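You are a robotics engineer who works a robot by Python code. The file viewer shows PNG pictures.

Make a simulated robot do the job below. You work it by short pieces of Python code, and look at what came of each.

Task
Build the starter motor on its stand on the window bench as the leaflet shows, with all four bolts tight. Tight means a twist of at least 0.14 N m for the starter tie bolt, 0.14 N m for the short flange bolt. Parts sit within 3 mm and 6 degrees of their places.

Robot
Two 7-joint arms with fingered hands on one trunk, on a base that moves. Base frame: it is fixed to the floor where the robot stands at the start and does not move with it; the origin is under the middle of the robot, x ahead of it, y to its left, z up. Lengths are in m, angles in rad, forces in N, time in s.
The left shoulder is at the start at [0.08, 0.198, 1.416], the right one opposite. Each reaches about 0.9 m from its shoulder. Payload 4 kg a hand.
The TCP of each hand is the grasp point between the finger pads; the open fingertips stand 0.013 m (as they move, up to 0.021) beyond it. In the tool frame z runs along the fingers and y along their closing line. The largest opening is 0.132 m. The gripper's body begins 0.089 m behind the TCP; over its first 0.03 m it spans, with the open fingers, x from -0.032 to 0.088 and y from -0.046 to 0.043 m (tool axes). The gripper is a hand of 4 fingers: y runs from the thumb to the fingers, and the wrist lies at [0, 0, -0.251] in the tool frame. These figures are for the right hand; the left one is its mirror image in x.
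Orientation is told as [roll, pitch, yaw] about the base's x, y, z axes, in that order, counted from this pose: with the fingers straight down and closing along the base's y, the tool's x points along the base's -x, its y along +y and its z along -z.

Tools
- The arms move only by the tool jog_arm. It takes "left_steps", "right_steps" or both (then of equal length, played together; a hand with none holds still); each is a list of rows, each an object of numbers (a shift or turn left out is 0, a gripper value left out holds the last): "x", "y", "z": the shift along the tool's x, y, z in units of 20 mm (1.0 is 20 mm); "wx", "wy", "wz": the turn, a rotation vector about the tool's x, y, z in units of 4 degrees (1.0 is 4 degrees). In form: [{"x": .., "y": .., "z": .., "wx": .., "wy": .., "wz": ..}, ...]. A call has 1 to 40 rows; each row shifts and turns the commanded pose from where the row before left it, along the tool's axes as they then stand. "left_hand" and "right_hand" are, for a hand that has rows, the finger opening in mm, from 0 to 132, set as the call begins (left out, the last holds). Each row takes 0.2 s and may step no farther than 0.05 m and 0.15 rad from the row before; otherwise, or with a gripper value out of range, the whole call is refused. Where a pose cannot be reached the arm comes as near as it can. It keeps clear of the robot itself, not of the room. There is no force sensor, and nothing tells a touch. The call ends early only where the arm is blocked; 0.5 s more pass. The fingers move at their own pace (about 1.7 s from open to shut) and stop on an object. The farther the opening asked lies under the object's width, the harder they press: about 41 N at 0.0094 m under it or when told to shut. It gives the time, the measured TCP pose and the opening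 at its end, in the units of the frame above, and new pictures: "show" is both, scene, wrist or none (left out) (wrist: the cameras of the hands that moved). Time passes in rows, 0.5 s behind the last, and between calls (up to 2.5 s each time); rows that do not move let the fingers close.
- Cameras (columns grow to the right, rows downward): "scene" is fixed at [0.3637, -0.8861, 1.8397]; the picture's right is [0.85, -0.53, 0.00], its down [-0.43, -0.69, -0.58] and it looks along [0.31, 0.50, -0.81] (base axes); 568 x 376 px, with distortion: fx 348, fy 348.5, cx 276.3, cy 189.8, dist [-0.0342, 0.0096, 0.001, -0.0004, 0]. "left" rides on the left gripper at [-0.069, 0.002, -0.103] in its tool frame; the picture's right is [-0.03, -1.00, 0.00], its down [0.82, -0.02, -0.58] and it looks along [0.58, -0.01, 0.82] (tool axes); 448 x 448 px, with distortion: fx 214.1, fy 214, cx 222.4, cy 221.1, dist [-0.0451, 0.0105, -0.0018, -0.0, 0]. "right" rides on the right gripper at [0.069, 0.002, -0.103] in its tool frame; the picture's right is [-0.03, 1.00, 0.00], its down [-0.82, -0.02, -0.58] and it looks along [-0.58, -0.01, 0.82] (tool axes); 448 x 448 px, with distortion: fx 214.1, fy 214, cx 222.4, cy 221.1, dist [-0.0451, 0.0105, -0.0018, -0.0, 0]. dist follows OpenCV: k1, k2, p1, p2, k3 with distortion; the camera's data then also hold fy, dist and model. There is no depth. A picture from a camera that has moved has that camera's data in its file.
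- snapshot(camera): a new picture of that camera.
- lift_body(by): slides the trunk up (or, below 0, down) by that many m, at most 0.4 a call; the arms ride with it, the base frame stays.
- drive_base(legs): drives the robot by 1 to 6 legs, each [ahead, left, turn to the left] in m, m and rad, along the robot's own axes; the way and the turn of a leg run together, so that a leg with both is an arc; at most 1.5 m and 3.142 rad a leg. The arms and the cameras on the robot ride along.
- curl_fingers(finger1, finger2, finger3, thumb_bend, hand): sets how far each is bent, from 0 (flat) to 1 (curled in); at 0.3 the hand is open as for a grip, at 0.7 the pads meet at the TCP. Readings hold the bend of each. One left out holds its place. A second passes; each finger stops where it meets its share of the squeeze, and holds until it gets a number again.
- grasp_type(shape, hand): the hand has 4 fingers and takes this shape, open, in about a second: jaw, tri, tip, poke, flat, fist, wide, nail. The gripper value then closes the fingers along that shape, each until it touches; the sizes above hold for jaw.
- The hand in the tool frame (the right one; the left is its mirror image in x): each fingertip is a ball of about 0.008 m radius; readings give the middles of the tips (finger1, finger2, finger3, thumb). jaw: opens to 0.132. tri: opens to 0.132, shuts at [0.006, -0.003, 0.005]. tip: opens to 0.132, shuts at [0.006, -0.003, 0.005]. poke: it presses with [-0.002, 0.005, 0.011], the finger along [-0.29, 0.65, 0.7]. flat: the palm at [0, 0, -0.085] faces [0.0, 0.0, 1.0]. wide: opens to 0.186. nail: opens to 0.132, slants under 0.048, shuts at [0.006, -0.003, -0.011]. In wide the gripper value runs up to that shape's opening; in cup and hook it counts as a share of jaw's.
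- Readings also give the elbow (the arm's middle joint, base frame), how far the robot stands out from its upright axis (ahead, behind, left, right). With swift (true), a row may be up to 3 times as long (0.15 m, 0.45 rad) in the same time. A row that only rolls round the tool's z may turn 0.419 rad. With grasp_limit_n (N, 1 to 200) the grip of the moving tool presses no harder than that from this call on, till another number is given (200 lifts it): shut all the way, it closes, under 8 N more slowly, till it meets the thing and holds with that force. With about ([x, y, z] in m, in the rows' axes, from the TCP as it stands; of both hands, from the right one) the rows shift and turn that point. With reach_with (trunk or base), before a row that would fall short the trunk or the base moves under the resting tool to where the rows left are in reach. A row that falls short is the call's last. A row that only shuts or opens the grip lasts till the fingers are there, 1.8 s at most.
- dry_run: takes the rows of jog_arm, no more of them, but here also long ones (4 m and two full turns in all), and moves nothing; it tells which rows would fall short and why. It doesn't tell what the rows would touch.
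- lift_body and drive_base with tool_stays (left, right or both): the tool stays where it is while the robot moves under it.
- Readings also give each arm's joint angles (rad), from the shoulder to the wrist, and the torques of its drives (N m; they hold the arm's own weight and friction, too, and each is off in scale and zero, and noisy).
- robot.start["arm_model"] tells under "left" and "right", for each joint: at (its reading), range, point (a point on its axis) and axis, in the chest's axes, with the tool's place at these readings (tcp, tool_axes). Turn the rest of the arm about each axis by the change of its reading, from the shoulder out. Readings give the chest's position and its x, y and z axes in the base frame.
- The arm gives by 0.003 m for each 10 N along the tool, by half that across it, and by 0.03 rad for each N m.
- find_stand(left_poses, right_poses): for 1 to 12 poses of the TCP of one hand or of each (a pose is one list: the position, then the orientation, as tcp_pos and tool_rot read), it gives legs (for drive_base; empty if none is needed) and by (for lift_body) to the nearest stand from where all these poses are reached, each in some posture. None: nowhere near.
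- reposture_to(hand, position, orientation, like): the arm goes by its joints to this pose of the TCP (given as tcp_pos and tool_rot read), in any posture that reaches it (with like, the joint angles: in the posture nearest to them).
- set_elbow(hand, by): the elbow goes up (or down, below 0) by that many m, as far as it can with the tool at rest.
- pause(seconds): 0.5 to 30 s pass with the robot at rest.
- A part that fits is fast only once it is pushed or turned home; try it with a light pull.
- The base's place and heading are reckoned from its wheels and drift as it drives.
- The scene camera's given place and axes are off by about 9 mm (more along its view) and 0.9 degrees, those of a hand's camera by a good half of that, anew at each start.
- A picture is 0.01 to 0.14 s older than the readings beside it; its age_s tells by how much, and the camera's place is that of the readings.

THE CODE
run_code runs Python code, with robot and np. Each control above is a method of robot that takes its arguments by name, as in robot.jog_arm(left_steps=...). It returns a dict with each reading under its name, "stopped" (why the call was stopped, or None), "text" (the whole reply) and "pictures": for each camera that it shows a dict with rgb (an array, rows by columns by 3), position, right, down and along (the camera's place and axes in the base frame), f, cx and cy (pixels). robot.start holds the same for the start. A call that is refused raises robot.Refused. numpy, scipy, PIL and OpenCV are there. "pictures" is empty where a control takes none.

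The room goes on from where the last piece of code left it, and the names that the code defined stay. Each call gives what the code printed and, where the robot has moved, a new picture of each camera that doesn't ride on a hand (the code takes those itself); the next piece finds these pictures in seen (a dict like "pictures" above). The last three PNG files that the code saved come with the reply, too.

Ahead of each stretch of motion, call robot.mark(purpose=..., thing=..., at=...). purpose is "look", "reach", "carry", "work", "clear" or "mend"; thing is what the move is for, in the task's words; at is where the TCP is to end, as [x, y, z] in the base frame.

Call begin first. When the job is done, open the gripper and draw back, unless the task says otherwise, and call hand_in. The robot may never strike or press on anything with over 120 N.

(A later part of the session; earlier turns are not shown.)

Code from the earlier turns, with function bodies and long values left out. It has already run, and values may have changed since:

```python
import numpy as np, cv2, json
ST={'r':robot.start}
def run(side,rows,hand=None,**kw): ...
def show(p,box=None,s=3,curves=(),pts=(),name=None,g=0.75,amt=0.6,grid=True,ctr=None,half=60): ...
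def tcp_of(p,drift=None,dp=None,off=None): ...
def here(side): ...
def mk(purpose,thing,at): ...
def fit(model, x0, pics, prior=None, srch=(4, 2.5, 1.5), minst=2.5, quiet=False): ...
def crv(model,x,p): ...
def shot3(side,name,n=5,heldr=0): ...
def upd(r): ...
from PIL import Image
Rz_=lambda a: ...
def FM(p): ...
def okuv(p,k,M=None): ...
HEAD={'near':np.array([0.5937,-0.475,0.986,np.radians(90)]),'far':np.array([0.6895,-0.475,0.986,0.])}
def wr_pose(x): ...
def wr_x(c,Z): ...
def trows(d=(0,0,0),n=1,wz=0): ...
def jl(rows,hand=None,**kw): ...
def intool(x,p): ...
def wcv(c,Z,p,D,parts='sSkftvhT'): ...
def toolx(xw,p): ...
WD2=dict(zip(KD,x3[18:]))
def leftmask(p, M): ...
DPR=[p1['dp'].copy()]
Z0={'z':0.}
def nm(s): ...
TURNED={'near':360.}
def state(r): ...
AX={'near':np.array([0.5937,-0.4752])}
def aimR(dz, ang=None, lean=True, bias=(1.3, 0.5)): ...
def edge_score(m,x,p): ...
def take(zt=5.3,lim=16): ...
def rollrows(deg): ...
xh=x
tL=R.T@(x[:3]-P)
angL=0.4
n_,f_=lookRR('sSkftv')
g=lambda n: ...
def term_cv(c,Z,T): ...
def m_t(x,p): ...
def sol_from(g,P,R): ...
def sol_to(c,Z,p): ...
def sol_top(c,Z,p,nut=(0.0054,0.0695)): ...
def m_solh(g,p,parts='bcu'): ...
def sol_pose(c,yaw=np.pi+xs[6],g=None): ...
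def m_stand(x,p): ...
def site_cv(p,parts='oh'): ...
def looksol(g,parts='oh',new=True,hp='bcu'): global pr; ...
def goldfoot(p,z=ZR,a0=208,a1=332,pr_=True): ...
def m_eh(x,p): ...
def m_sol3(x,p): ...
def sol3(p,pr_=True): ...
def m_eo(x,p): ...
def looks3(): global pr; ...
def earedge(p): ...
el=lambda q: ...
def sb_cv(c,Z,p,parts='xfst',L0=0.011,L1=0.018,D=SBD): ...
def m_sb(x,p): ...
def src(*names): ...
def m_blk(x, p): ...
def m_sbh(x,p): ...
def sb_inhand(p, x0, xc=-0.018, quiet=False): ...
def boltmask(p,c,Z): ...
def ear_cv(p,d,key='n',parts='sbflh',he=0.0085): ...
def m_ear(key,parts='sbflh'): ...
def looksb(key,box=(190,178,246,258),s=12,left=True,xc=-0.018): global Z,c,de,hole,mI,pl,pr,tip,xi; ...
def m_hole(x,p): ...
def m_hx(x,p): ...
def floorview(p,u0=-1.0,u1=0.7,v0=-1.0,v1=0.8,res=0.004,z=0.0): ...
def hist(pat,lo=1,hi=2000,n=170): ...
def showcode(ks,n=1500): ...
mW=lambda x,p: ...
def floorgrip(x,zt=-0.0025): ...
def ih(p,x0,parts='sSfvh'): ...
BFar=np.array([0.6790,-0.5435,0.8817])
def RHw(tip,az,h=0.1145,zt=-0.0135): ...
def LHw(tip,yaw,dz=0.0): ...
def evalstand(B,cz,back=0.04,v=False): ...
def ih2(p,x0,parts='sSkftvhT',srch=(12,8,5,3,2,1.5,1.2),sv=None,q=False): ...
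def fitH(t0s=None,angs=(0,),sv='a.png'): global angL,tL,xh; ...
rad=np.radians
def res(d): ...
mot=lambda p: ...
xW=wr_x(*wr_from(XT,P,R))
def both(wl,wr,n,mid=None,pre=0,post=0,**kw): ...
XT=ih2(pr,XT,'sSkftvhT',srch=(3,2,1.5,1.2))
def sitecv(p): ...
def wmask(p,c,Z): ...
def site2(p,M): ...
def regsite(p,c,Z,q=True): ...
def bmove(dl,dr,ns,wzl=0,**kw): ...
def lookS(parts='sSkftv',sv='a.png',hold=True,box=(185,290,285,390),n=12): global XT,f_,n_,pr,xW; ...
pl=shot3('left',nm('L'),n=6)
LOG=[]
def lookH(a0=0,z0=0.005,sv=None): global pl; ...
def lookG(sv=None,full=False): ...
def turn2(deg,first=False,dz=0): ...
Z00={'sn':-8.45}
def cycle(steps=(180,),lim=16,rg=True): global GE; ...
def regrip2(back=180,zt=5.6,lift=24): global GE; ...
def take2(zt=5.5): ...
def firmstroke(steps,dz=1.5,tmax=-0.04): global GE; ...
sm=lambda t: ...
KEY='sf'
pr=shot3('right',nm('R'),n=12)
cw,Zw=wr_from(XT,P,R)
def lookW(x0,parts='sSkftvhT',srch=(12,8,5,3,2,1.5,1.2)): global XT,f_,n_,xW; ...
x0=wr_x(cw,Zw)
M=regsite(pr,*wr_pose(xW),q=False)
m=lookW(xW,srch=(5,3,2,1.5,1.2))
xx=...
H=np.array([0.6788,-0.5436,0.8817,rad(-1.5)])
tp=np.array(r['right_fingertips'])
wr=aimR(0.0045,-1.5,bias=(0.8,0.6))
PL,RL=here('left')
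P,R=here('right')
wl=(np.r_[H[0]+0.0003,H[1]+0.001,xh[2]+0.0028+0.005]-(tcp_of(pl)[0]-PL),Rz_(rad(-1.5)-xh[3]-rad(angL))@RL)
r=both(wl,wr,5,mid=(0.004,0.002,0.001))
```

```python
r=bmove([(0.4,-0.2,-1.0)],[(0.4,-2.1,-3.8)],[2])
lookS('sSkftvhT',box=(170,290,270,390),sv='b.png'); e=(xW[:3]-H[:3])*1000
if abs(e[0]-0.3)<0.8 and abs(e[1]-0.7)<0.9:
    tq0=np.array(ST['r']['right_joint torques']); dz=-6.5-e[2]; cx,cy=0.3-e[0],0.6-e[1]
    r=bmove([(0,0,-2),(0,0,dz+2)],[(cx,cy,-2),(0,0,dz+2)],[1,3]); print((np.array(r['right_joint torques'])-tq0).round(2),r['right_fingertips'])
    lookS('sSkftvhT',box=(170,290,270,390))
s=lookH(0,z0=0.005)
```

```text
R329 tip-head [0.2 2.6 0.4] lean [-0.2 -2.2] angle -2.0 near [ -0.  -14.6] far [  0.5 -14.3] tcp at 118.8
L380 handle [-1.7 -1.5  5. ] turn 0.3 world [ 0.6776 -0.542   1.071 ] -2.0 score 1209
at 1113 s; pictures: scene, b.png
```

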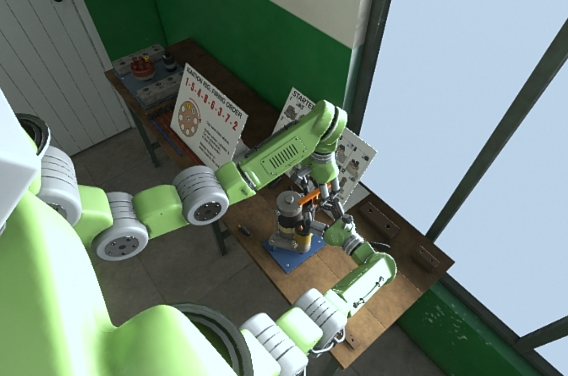

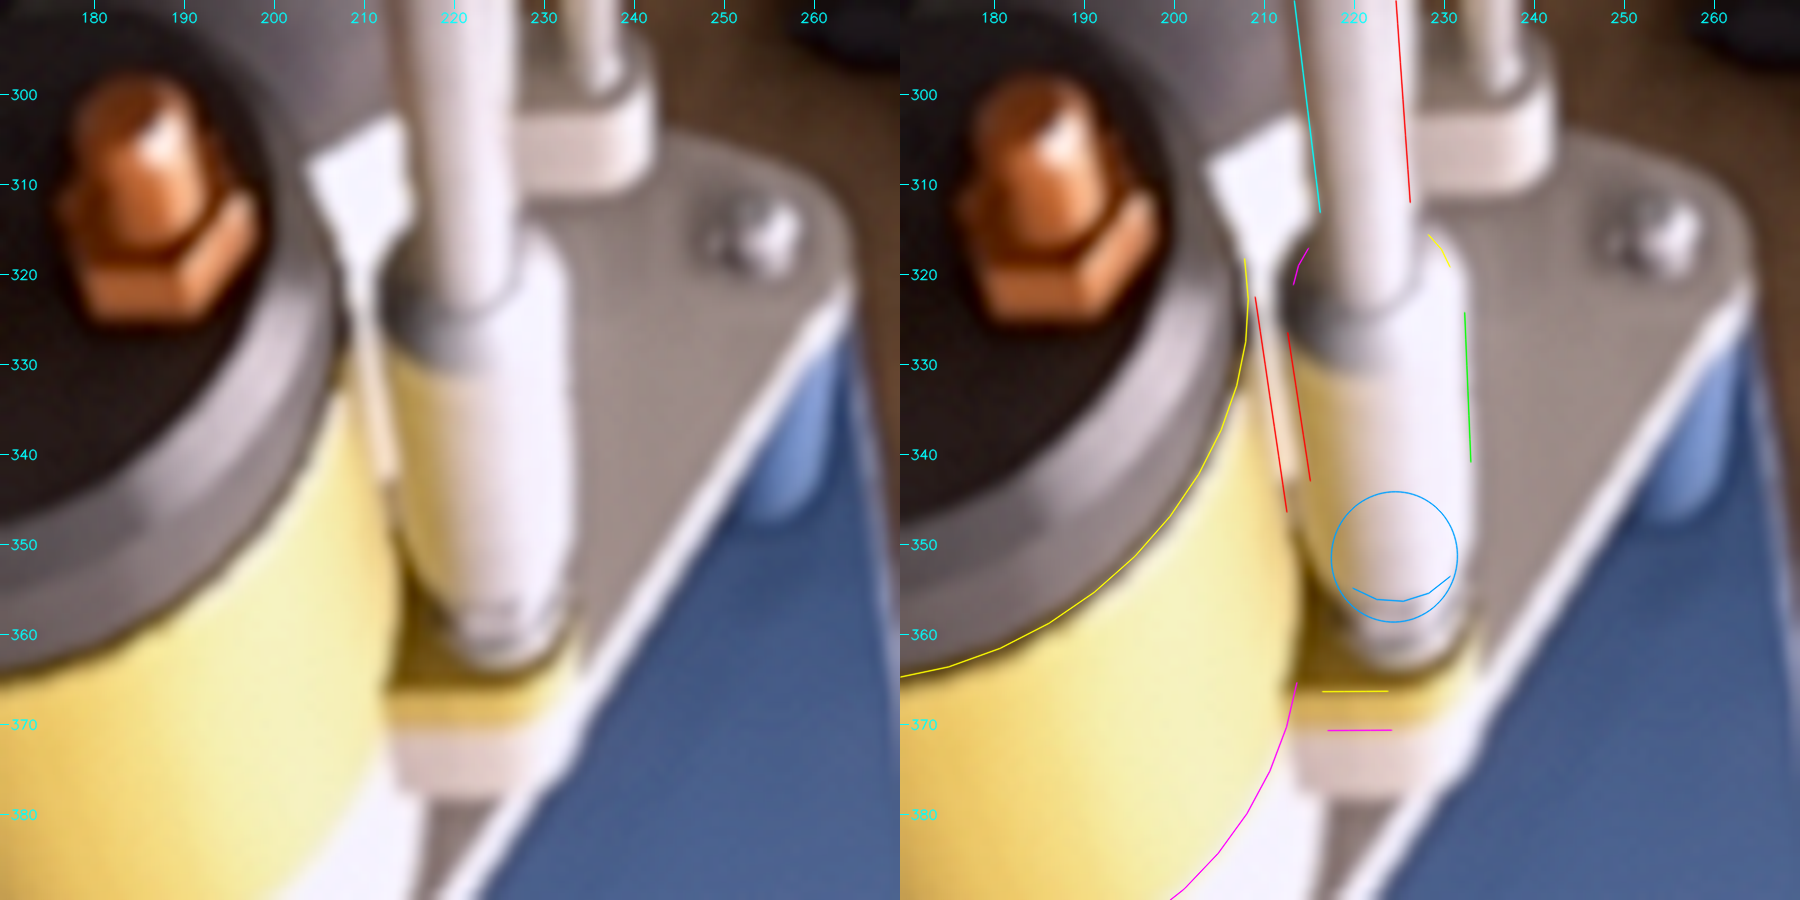

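```python
r=bmove([(0,0,0.5),(-1.0,0,0.5)],[(0,0,1.6),(0,-1.8,0)],[1,1])
lookS('sSkftvhT',box=(170,290,270,390)); s=lookH(0,z0=0.005); print(pr['dp'],here('right')[0],r['right_joint torques'])
```

```text
R330 tip-head [ 1.3 -0.2  2.8] lean [-0.4 -2. ] angle -1.9 near [ -0.  -14.8] far [  0.5 -14.6] tcp at 118.8
L381 handle [-0.5  0.5  4.6] turn 0.2 world [ 0.678  -0.5437  1.0734] -1.9 score 1240
[-0.0005  0.      0.0003 -0.     -0.0001  0.    ] [ 0.6787 -0.5332  1.0036] [-0.84, 16.37, 10.49, 5.88, 1.39, 0.31, 0.09]
at 1114 s; pictures: scene, a.png
```

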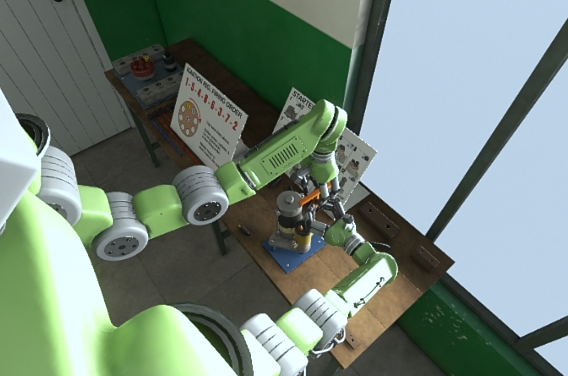

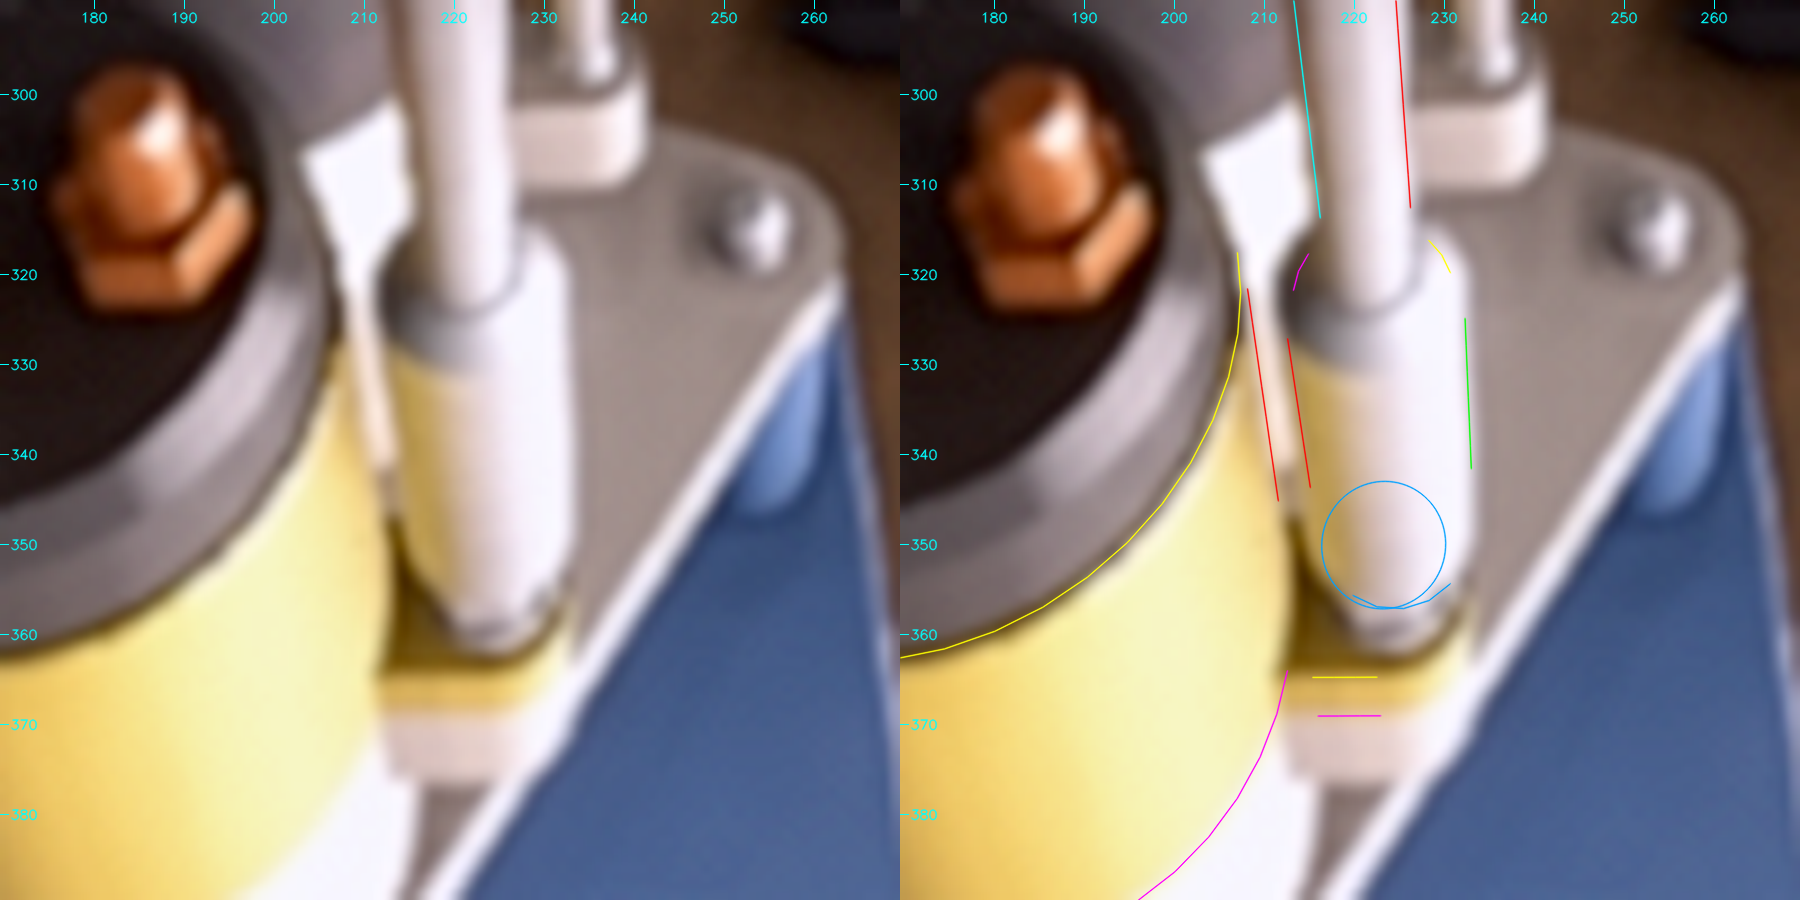

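```python
tq0=np.array(ST['r']['right_joint torques'])
r=bmove([(-0.2,0.2,-0.5),(0,0,-6.5)],[(-0.9,0.6,-0.5),(0,0,-6.5)],[1,4]); print((np.array(r['right_joint torques'])-tq0).round(2),r['right_fingertips'])
lookS('sSkftvhT',box=(170,290,270,390)); s=lookH(0,z0=0.005)
```

```text
[ 0.11  0.26  0.33  0.05  0.14 -0.01 -0.03] [[0.0177, 0.0108, -0.0112], [-0.0182, 0.0085, -0.0109], [-0.0181, -0.008, -0.0127], [0.0182, -0.0117, -0.0119]]
R331 tip-head [ 0.6 -0.4 -5.2] lean [-0.7 -1.8] angle -0.3 near [ -0.3 -14.8] far [  0.6 -14.5] tcp at 119.0
L382 handle [1.2 0.8 7.8] turn -2.7 world [ 0.6799 -0.5437  1.0632] 1.0 score 1133
at 1115 s; pictures: scene, a.png
```

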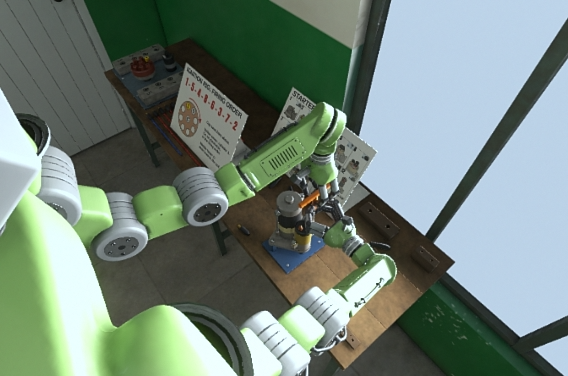

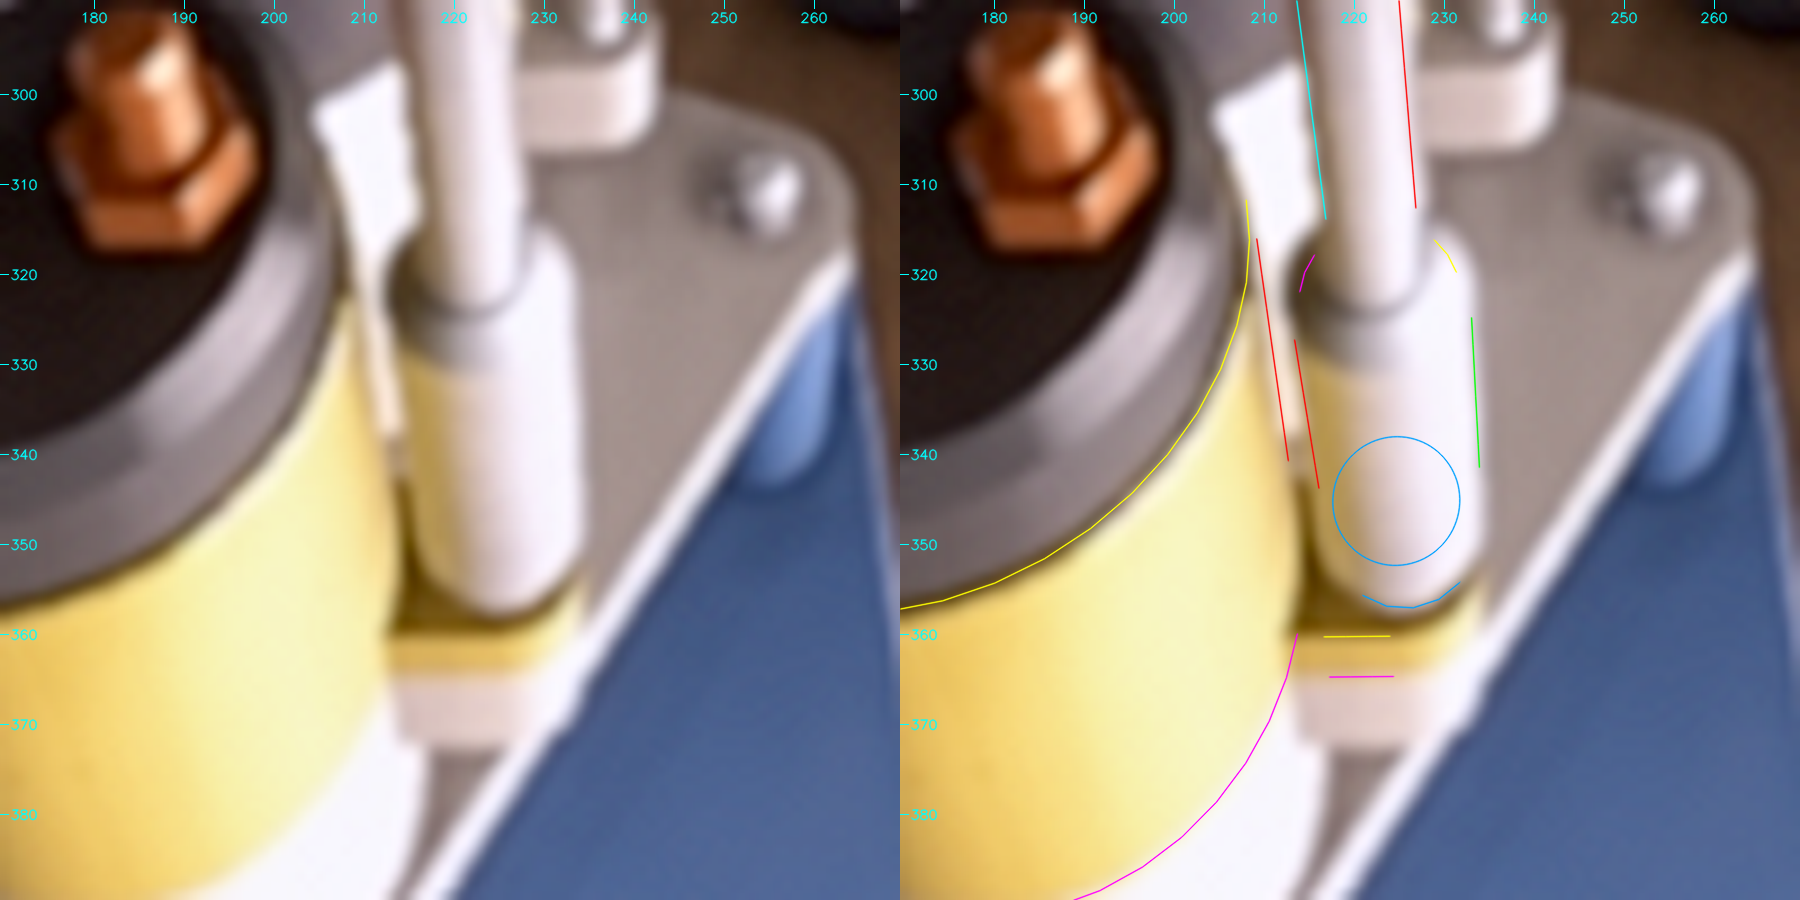

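```python
s=lookH(-2,z0=0.006)
TURNED[KEY]=0; AX[KEY]=np.array([0.6788,-0.5425])-(tcp_of(pl)[0]-here('left')[0])[:2]; GE=np.array([0.0005,-0.0140]); Z00['sf']=-7.5
_lookS=lookS
def lookG(sv=None,full=False):
    xW[5]=xh[3]; lookS('sSkftvhT' if full else 'sSkftv',sv=sv,hold=False,n=8,box=(170,290,270,390))
mk('work','far short flange bolt',here('left')[0])
r=take(zt=6.0); state(r)
for i in range(2):
    tau,tw=turn2(90,i==0,2.5 if i==0 else 0); s=lookH(0,z0=0.005)
    if tau<-0.015 or angL<-4.5 or s<800: break
xW[2]-=0.002; lookG('a.png',full=(i==1)); GE=(n_[1:]+f_[1:])/2
```

```text
L383 handle [1.2 0.8 8. ] turn -2.7 world [ 0.6799 -0.5437  1.0631] 1.0 score 1146
   tau7 0.07 j7 0.812 finger twist 0.1 tips y [ 14.7  15.1 -14.8 -14.5] z [5.2 5.4 5.2 4.6]
   left shift [-0. -0.  0.] guide shift [0. 0. 0.]
turned 90    tau7 0.08 j7 -0.62 finger twist -0.2 tips y [ 14.7  15.1 -14.8 -14.2] z [5.2 5.4 5.2 5. ]
L384 handle [-1.3 -0.1  4.2] turn -1.2 world [ 0.679  -0.5407  1.064 ] -87.5 score 1292
turned 180    tau7 0.1 j7 -2.149 finger twist 0.6 tips y [ 14.5  15.1 -14.  -14.2] z [4.9 5.4 4.8 5. ]
L385 handle [-1.5 -0.3  3.9] turn -0.2 world [ 0.6802 -0.5425  1.0638] -178.6 score 1293
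R332 tip-head [ 1.2  0.1 -6.4] lean [-1.4 -2.1] angle -182.2 near [ -1.  -15.3] far [  0.1 -14.9] tcp at 120.9
at 1122 s; pictures: scene, a.png
```

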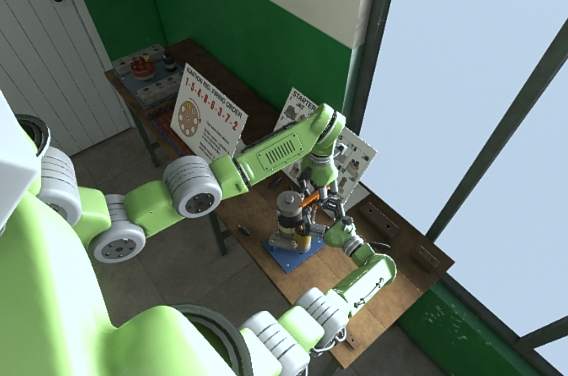

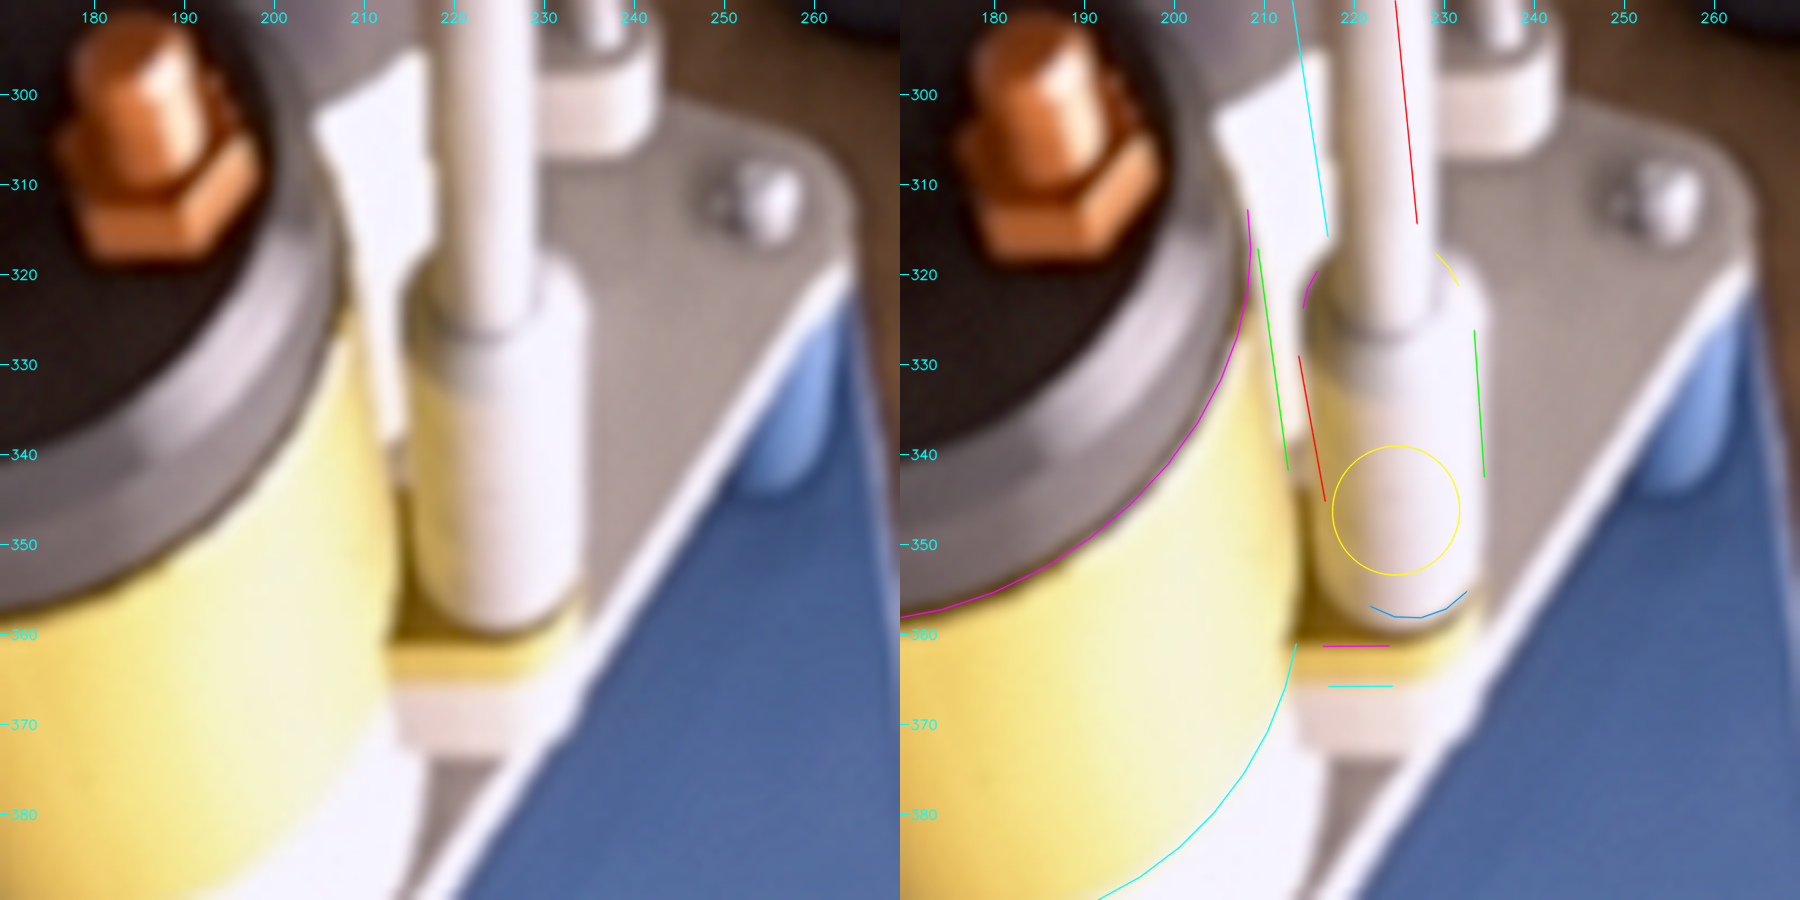

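```python
def lookG(sv=None,full=False,new=True):
    global pr,XT,xW,n_,f_
    if new: pr=shot3('right',nm('R'),n=8); pr['dp']=DPR[0].copy()
    def start(du,dv,dz):
        tip=np.r_[H[:2]+[0.0004,0],xh[2]-0.1895+dz]; hd=xh[:2]+[0.0005+du,-0.0045+dv]; return np.r_[tip,(hd-tip[:2])/0.19,xh[3]]
    if new: M=regsite(pr,*wr_pose(start(0,0,0))); DPR[0]=pr['dp'].copy()
    ML=leftmask(pr,FM(pr).copy()); m=lambda x,p:[okuv(p,k,ML) for k in wcv(*wr_pose(x),p,WD2,'sSkftvhT' if full else 'sSkftv')]
    res_=[]
    for du in (-0.003,0,0.003):
        for dv in (-0.002,0.002):
            x=fit(m,start(du,dv,0),[pr],prior=(0.001,0.001,0.0015,0.012,0.012,0.02),srch=(5,3,2,1.5,1.2),quiet=True); res_.append((edge_score(m,x,pr),x))
    s,xW=max(res_,key=lambda k:k[0]); XT=toolx(xW,pr); print(pr['name'],round(s),end=' '); n_,f_=intool(xW,pr)
    if sv: Image.fromarray(np.hstack([show(pr,s=2,g=1.0,curves=crv(m,xW,pr)),show(pr,box=(170,280,282,392),s=8,g=1.0,curves=crv(m,xW,pr))])).save(sv)
lookG('a.png',full=True,new=False); GE=(n_[1:]+f_[1:])/2
```

```text
R332 2451 tip-head [ 0.4  0.1 -8.2] lean [ 0.7 -1.6] angle -178.4 near [  3.4 -14.1] far [  3.2 -14.1] tcp at 122.5
at 1122 s; pictures: a.png
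```

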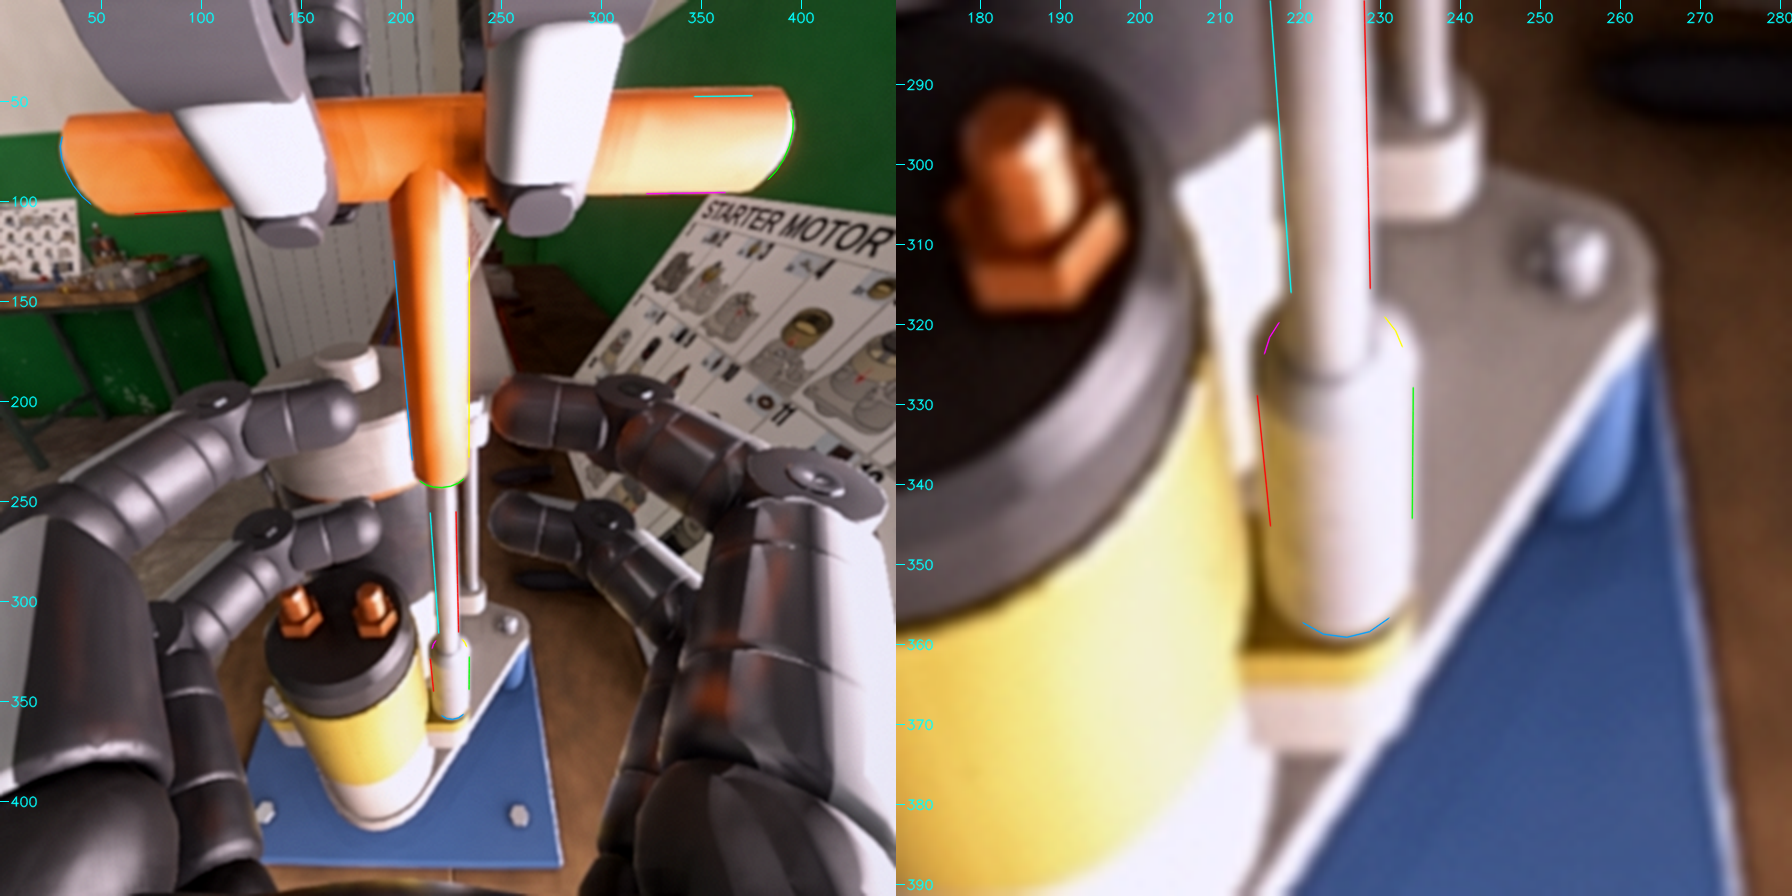

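```python
def regrip2(back=180,zt=5.6,lift=24):
    global GE
    dz=float(np.clip(tL[2]*1000-zt,-2.5,2.5)); at=-XT[0]*1000
    g=np.array([0,GE[0]*1000,(GE[1]+0.0145)*1000]); g=np.where(np.abs(g)<[9,2.4,1.7],0,np.clip(g*0.8,-2.5,2.5))
    if g.any() or at>125:
        g[0]=-(at-117.5) if at>119.5 else 0
        run('right',trows(g,1)); GE=GE-g[1:]/1000; print('   guide shift',g.round(1))
    r=upd(robot.jog_arm(right_steps=[Z0],right_hand=0,grasp_limit_n=10)); tp=np.array(r['right_fingertips']); print('   right tips',(tp[:,1]*1000).round(1),(tp[:,2]*1000).round(1))
    assert tp[0,1]-tp[3,1]>0.021 and tp[1,1]-tp[2,1]>0.016,'right missed'
    P,R=here('left'); e=np.r_[AX[KEY]-P[:2],0]*1000; e=e*0.7 if np.linalg.norm(e)>1.3 else e*0; d=R.T@e
    r=jl(trows((d[0],d[1],-lift),2)+rollrows(-back)+trows((0,0,lift+dz),2),hand=28); return lookH()
def cycle(steps=(180,)):
    global GE
    dz=float(np.clip((xW[2]-H[2])*1000-(Z00[KEY]-min(TURNED[KEY]+90,1440)/360)+1.3,0.8,3.0))
    take(zt=5.8); hit=False; GE=np.array([0,-0.0143])
    for i,a in enumerate(steps):
        tau,tw=turn2(a,i==0,dz if i==0 else 0); s=lookH(np.clip(tw,-25,25),z0=0.005)
        if tau<-0.015 or angL<-4.5 or s<800: hit=True; break
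    done=i==len(steps)-1; lookG(full=done and not hit); GE=(n_[1:]+f_[1:])/2; LOG.append((KEY,TURNED[KEY],tau,round(float(angL),1),round(float(xW[2]-H[2])*1000,1),round(float(xh[2])*1000,1)))
    ok=abs(n_[1])<0.0045 and abs(n_[2]+0.0145)<0.004 and np.hypot(*(xW[:2]-H[:2]))<0.0025
    if hit or not ok: print('STOP hit',hit,'ok',ok); return False
    s=regrip2(back=180-(angL if abs(angL)>1 else 0)); return s>800
Z00['sf']=-7.9
s=regrip2(); assert s>800
for k in range(3):
    if not cycle(): break
print(LOG[-3:],ST['r']['t']); lookG('a.png',full=True)
```

```text
guide shift [-5.   2.5  0. ]
   right tips [ 12.7   8.7 -10.9 -13.9] [-11.9 -12.1 -11.4 -10.7]
L386 handle [-0.6 -0.1  3.2] turn -0.4 world [ 0.6781 -0.5425  1.0645] 1.7 score 1190
   left shift [0. 0. 0.] guide shift [0. 0. 0.]
turned 360    tau7 0.07 j7 -2.15 finger twist 0.0 tips y [ 13.5  13.1 -12.2 -12.6] z [4.1 4.3 4.3 3.4]
L387 handle [1.7 0.  6.9] turn -0.2 world [ 0.6759 -0.5437  1.0627] -178.8 score 1174
R333 2253 tip-head [ 0.3  0.4 -9.1] lean [-0.5 -1.7] angle -179.1 near [ -3.2 -14.2] far [ -2.6 -14.2] tcp at 117.6
   guide shift [ 0.  -2.3  0. ]
   right tips [ 11.1   8.9 -10.  -13.6] [-11.3 -10.8 -11.2 -11.3]
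L388 handle [-0.7 -0.6  5.5] turn 0.0 world [ 0.6779 -0.5417  1.0619] 1.2 score 1207
   left shift [ 0. -0.  0.] guide shift [0. 0. 0.]
turned 540    tau7 0.09 j7 -2.169 finger twist -0.5 tips y [ 14.8  14.8 -14.5 -13.9] z [5.8 4.6 4.7 4.7]
L389 handle [-0.1 -0.2  4.4] turn -0.6 world [ 0.6796 -0.5436  1.0621] -178.3 score 1279
R334 2504 tip-head [ 0.5  0.2 -9.1] lean [ 0.7 -1.6] angle -178.3 near [  2.3 -14.5] far [  2.1 -14.4] tcp at 118.6
   right tips [ 12.5  10.9  -9.6 -12.5] [-11.  -10.6 -11.  -10.8]
L390 handle [1.  0.4 7.5] turn -0.2 world [ 0.6792 -0.5439  1.0613] 1.5 score 1270
   left shift [ 1.  -0.9  0. ] guide shift [0. 0. 0.]
turned 720    tau7 0.1 j7 -2.152 finger twist -1.0 tips y [ 12.9  11.8 -12.9 -12.7] z [4.1 4.1 4.4 4.2]
L391 handle [ 0.7 -0.4  4.6] turn -0.4 world [ 0.6788 -0.5439  1.0611] -178.4 score 1157
R335 2480 tip-head [  0.5   0.4 -10.2] lean [ 0.3 -1.7] angle -178.5 near [  1.8 -14.9] far [  1.9 -14.7] tcp at 119.2
   right tips [ 13.8  10.2  -8.5 -11.7] [-11.1 -10.8 -11.5 -11.3]
L392 handle [ 0.5 -0.4  5.1] turn -0.6 world [ 0.6798 -0.5433  1.0604] 1.7 score 1282
[('sf', 360, 0.07, -0.2, -9.1, 1062.7), ('sf', 540, 0.09, -0.6, -9.1, 1062.1), ('sf', 720, 0.1, -0.4, -10.2, 1061.1)] 1157.1
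R336 1977 tip-head [  0.    0.2 -10.1] lean [ 0.5 -1.7] angle 1.8 near [  1.4 -15.3] far [  1.4 -15.2] tcp at 119.3
at 1157 s; pictures: scene, a.png
```

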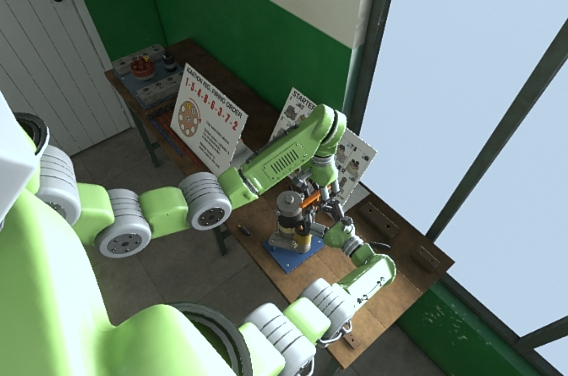

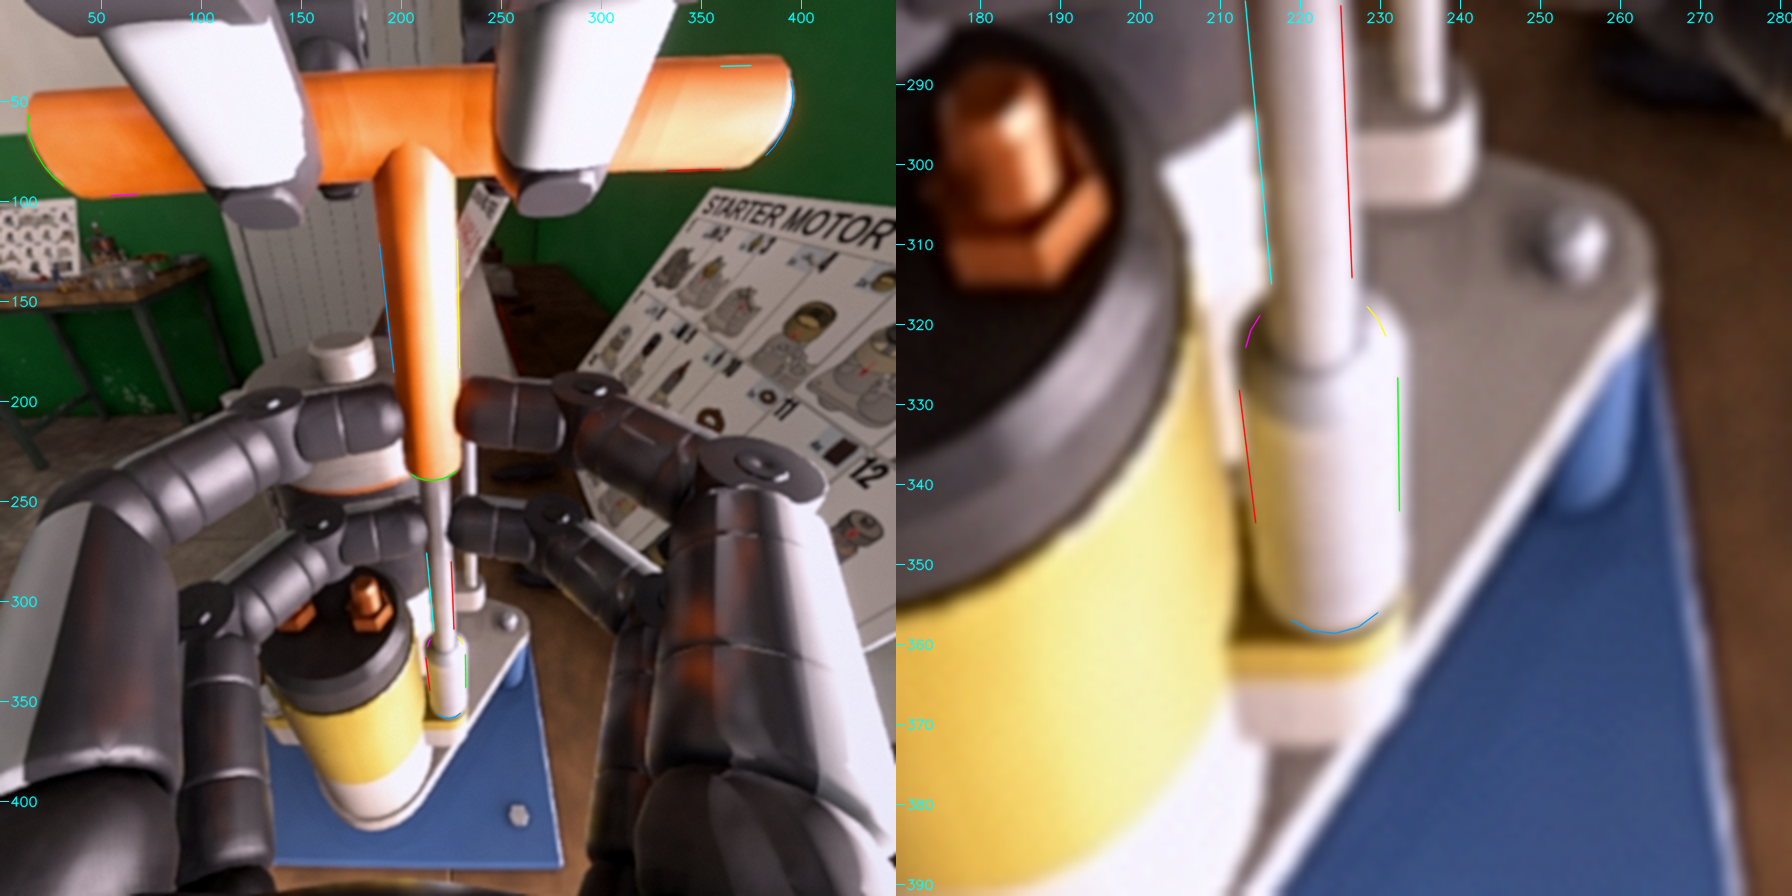

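```python
for st in ((180,),(180,),(90,45,45)):
    if not cycle(st): break
print(LOG[-3:],ST['r']['t']); lookG('a.png',full=True)
```

```text
left shift [-0.  0.  0.] guide shift [0. 0. 0.]
turned 900    tau7 0.11 j7 -2.169 finger twist -0.4 tips y [ 12.9  11.8 -13.2 -13.8] z [4.3 4.2 3.9 4.5]
L393 handle [ 0.5 -0.9  3.8] turn -0.1 world [ 0.6794 -0.5439  1.0613] -179.0 score 1203
R337 2510 tip-head [ 0.4  0.3 -9.9] lean [ 0.6 -1.9] angle -179.1 near [  1.8 -15.3] far [  1.7 -15.1] tcp at 119.1
   right tips [ 13.7  10.9  -9.2 -11.5] [-10.6 -10.6 -10.7 -11.9]
L394 handle [-1.   2.6  4.3] turn -0.6 world [ 0.677  -0.5448  1.0615] 1.7 score 1192
   left shift [0.7 2.6 0. ] guide shift [0. 0. 0.]
turned 1080    tau7 0.1 j7 -2.152 finger twist -0.1 tips y [ 12.9  13.3 -13.4 -12.9] z [4.1 4.1 3.3 4.5]
L395 handle [ 1.9 -0.5  4.8] turn 0.0 world [ 0.6768 -0.5436  1.06  ] -179.0 score 1189
R338 2477 tip-head [  0.5   0.5 -10.3] lean [-0.2 -1.7] angle -179.1 near [  0.2 -14.7] far [  0.7 -14.5] tcp at 119.5
   right tips [ 11.4   9.4  -9.2 -13.3] [-10.7 -10.7 -11.  -10.4]
L396 handle [-0.9  1.4  5.5] turn 0.1 world [ 0.677  -0.5425  1.0604] 1.0 score 1212
   left shift [0. 0. 0.] guide shift [0. 0. 0.]
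turned 1170    tau7 0.06 j7 -0.698 finger twist 0.6 tips y [ 12.6  13.3 -13.  -13. ] z [4.6 4.2 4.2 4. ]
L397 handle [-1.1 -0.2  4. ] turn -0.2 world [ 0.6782 -0.5424  1.0605] -88.7 score 1267
turned 1215    tau7 0.06 j7 -1.426 finger twist 0.1 tips y [ 12.6  13.3 -13.  -12.4] z [4.6 4.2 4.2 5.5]
L398 handle [-1.2 -0.4  4.4] turn -0.5 world [ 0.6804 -0.5434  1.0603] -133.8 score 1263
turned 1260    tau7 0.12 j7 -2.175 finger twist 0.5 tips y [ 12.6  13.3 -13.  -12.9] z [4.6 4.9 4.2 4.5]
L399 handle [-1.3 -0.4  4. ] turn -0.3 world [ 0.6801 -0.5439  1.0603] -179.0 score 1267
R339 2548 tip-head [  0.4   0.3 -11.2] lean [ 0.9 -1.7] angle -179.2 near [  2.8 -14.9] far [  2.5 -14.7] tcp at 120.2
   guide shift [-2.7  2.1  0. ]
   right tips [ 14.   10.6 -12.1 -15. ] [-10.3  -9.5 -10.4 -11.3]
L400 handle [-0.9  0.5  3.9] turn -0.1 world [ 0.6772 -0.5433  1.0623] 1.3 score 1216
[('sf', 900, 0.11, -0.1, -9.9, 1061.3), ('sf', 1080, 0.1, 0.0, -10.3, 1060.0), ('sf', 1260, 0.12, -0.3, -11.2, 1060.3)] 1190.4
R340 1837 tip-head [ -0.1   0.4 -11.5] lean [ 0.9 -1.7] angle 1.6 near [  0.4 -15.5] far [  0.2 -15.3] tcp at 115.6
at 1190 s; pictures: scene, a.png
```

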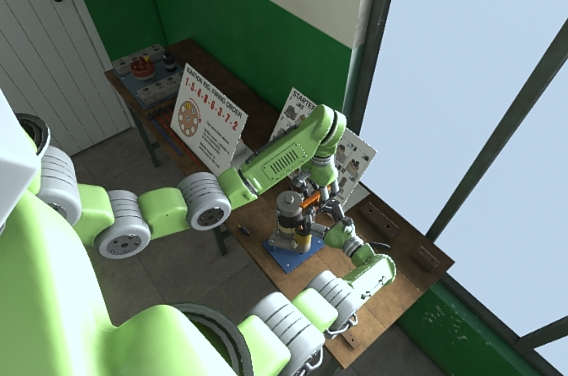

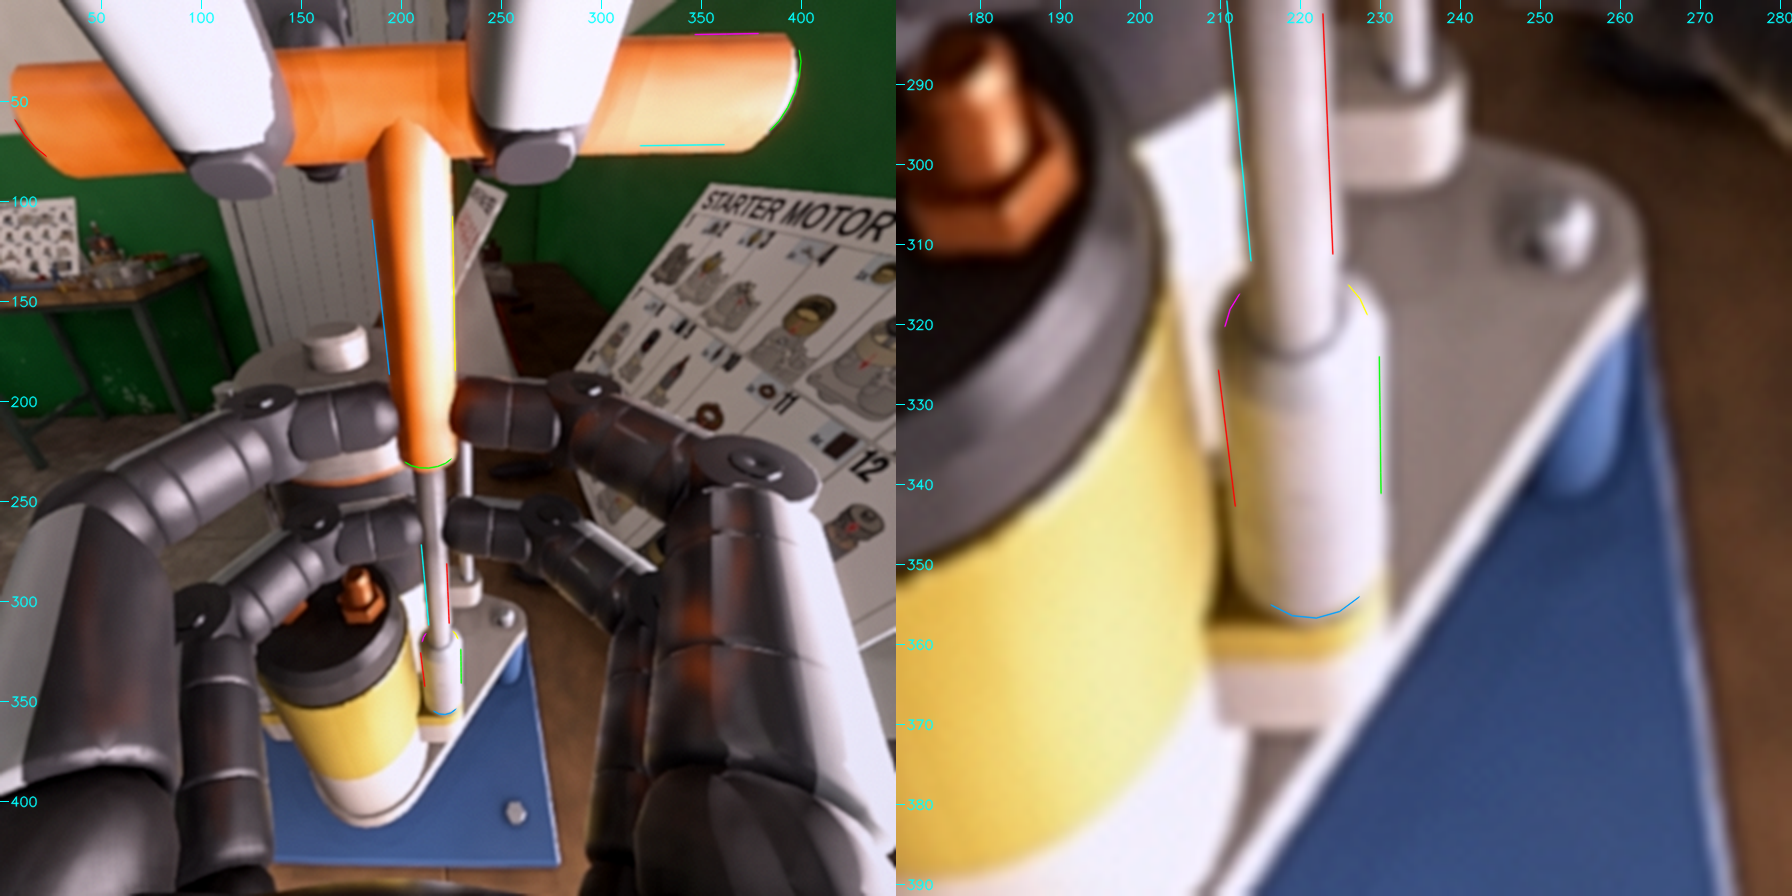

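```python
tL[2]=0.0052; pref=pr
i=firmstroke((45,45,45,45),dz=1.8)
```

```text
tau7 0.02 j7 0.742 finger twist -0.3 tips y [ 13.   12.3 -12.8 -13.1] z [4.5 4.9 5.  5.2]
   left shift [-0.  0.  0.] guide shift [0. 0. 0.]
turned 1305    tau7 0.05 j7 0.024 finger twist -1.3 tips y [ 13.   12.3 -13.  -12.1] z [4.5 4.9 4.  5.3]
L401 handle [1.3 0.  4.2] turn -0.2 world [ 0.6797 -0.5435  1.0605] -43.7 score 1035
turned 1350    tau7 0.09 j7 -0.679 finger twist -0.6 tips y [ 13.1  13.  -13.  -12.4] z [4.1 3.9 4.  4.4]
L402 handle [-0.7 -0.   2.9] turn -0.3 world [ 0.6795 -0.5429  1.0612] -88.8 score 1149
turned 1395    tau7 0.1 j7 -1.407 finger twist -0.6 tips y [ 13.1  13.  -13.  -12.4] z [4.1 3.9 4.  4.4]
L403 handle [-0.2 -0.2  3.1] turn -0.3 world [ 0.6793 -0.5438  1.0606] -133.7 score 1098
turned 1440    tau7 0.07 j7 -2.154 finger twist -1.5 tips y [ 13.1  13.3 -13.  -10.9] z [5.3 4.4 4.  5. ]
L404 handle [ 1.9 -0.2  4.6] turn -0.8 world [ 0.6774 -0.5447  1.0597] -178.2 score 1174
R341 1816 tip-head [ -0.2   0.7 -12.1] lean [ 0.1 -2.1] angle -178.2 near [ -1.8 -15.5] far [ -1.5 -15.1] tcp at 116.7
at 1198 s; pictures: scene, a.png
```

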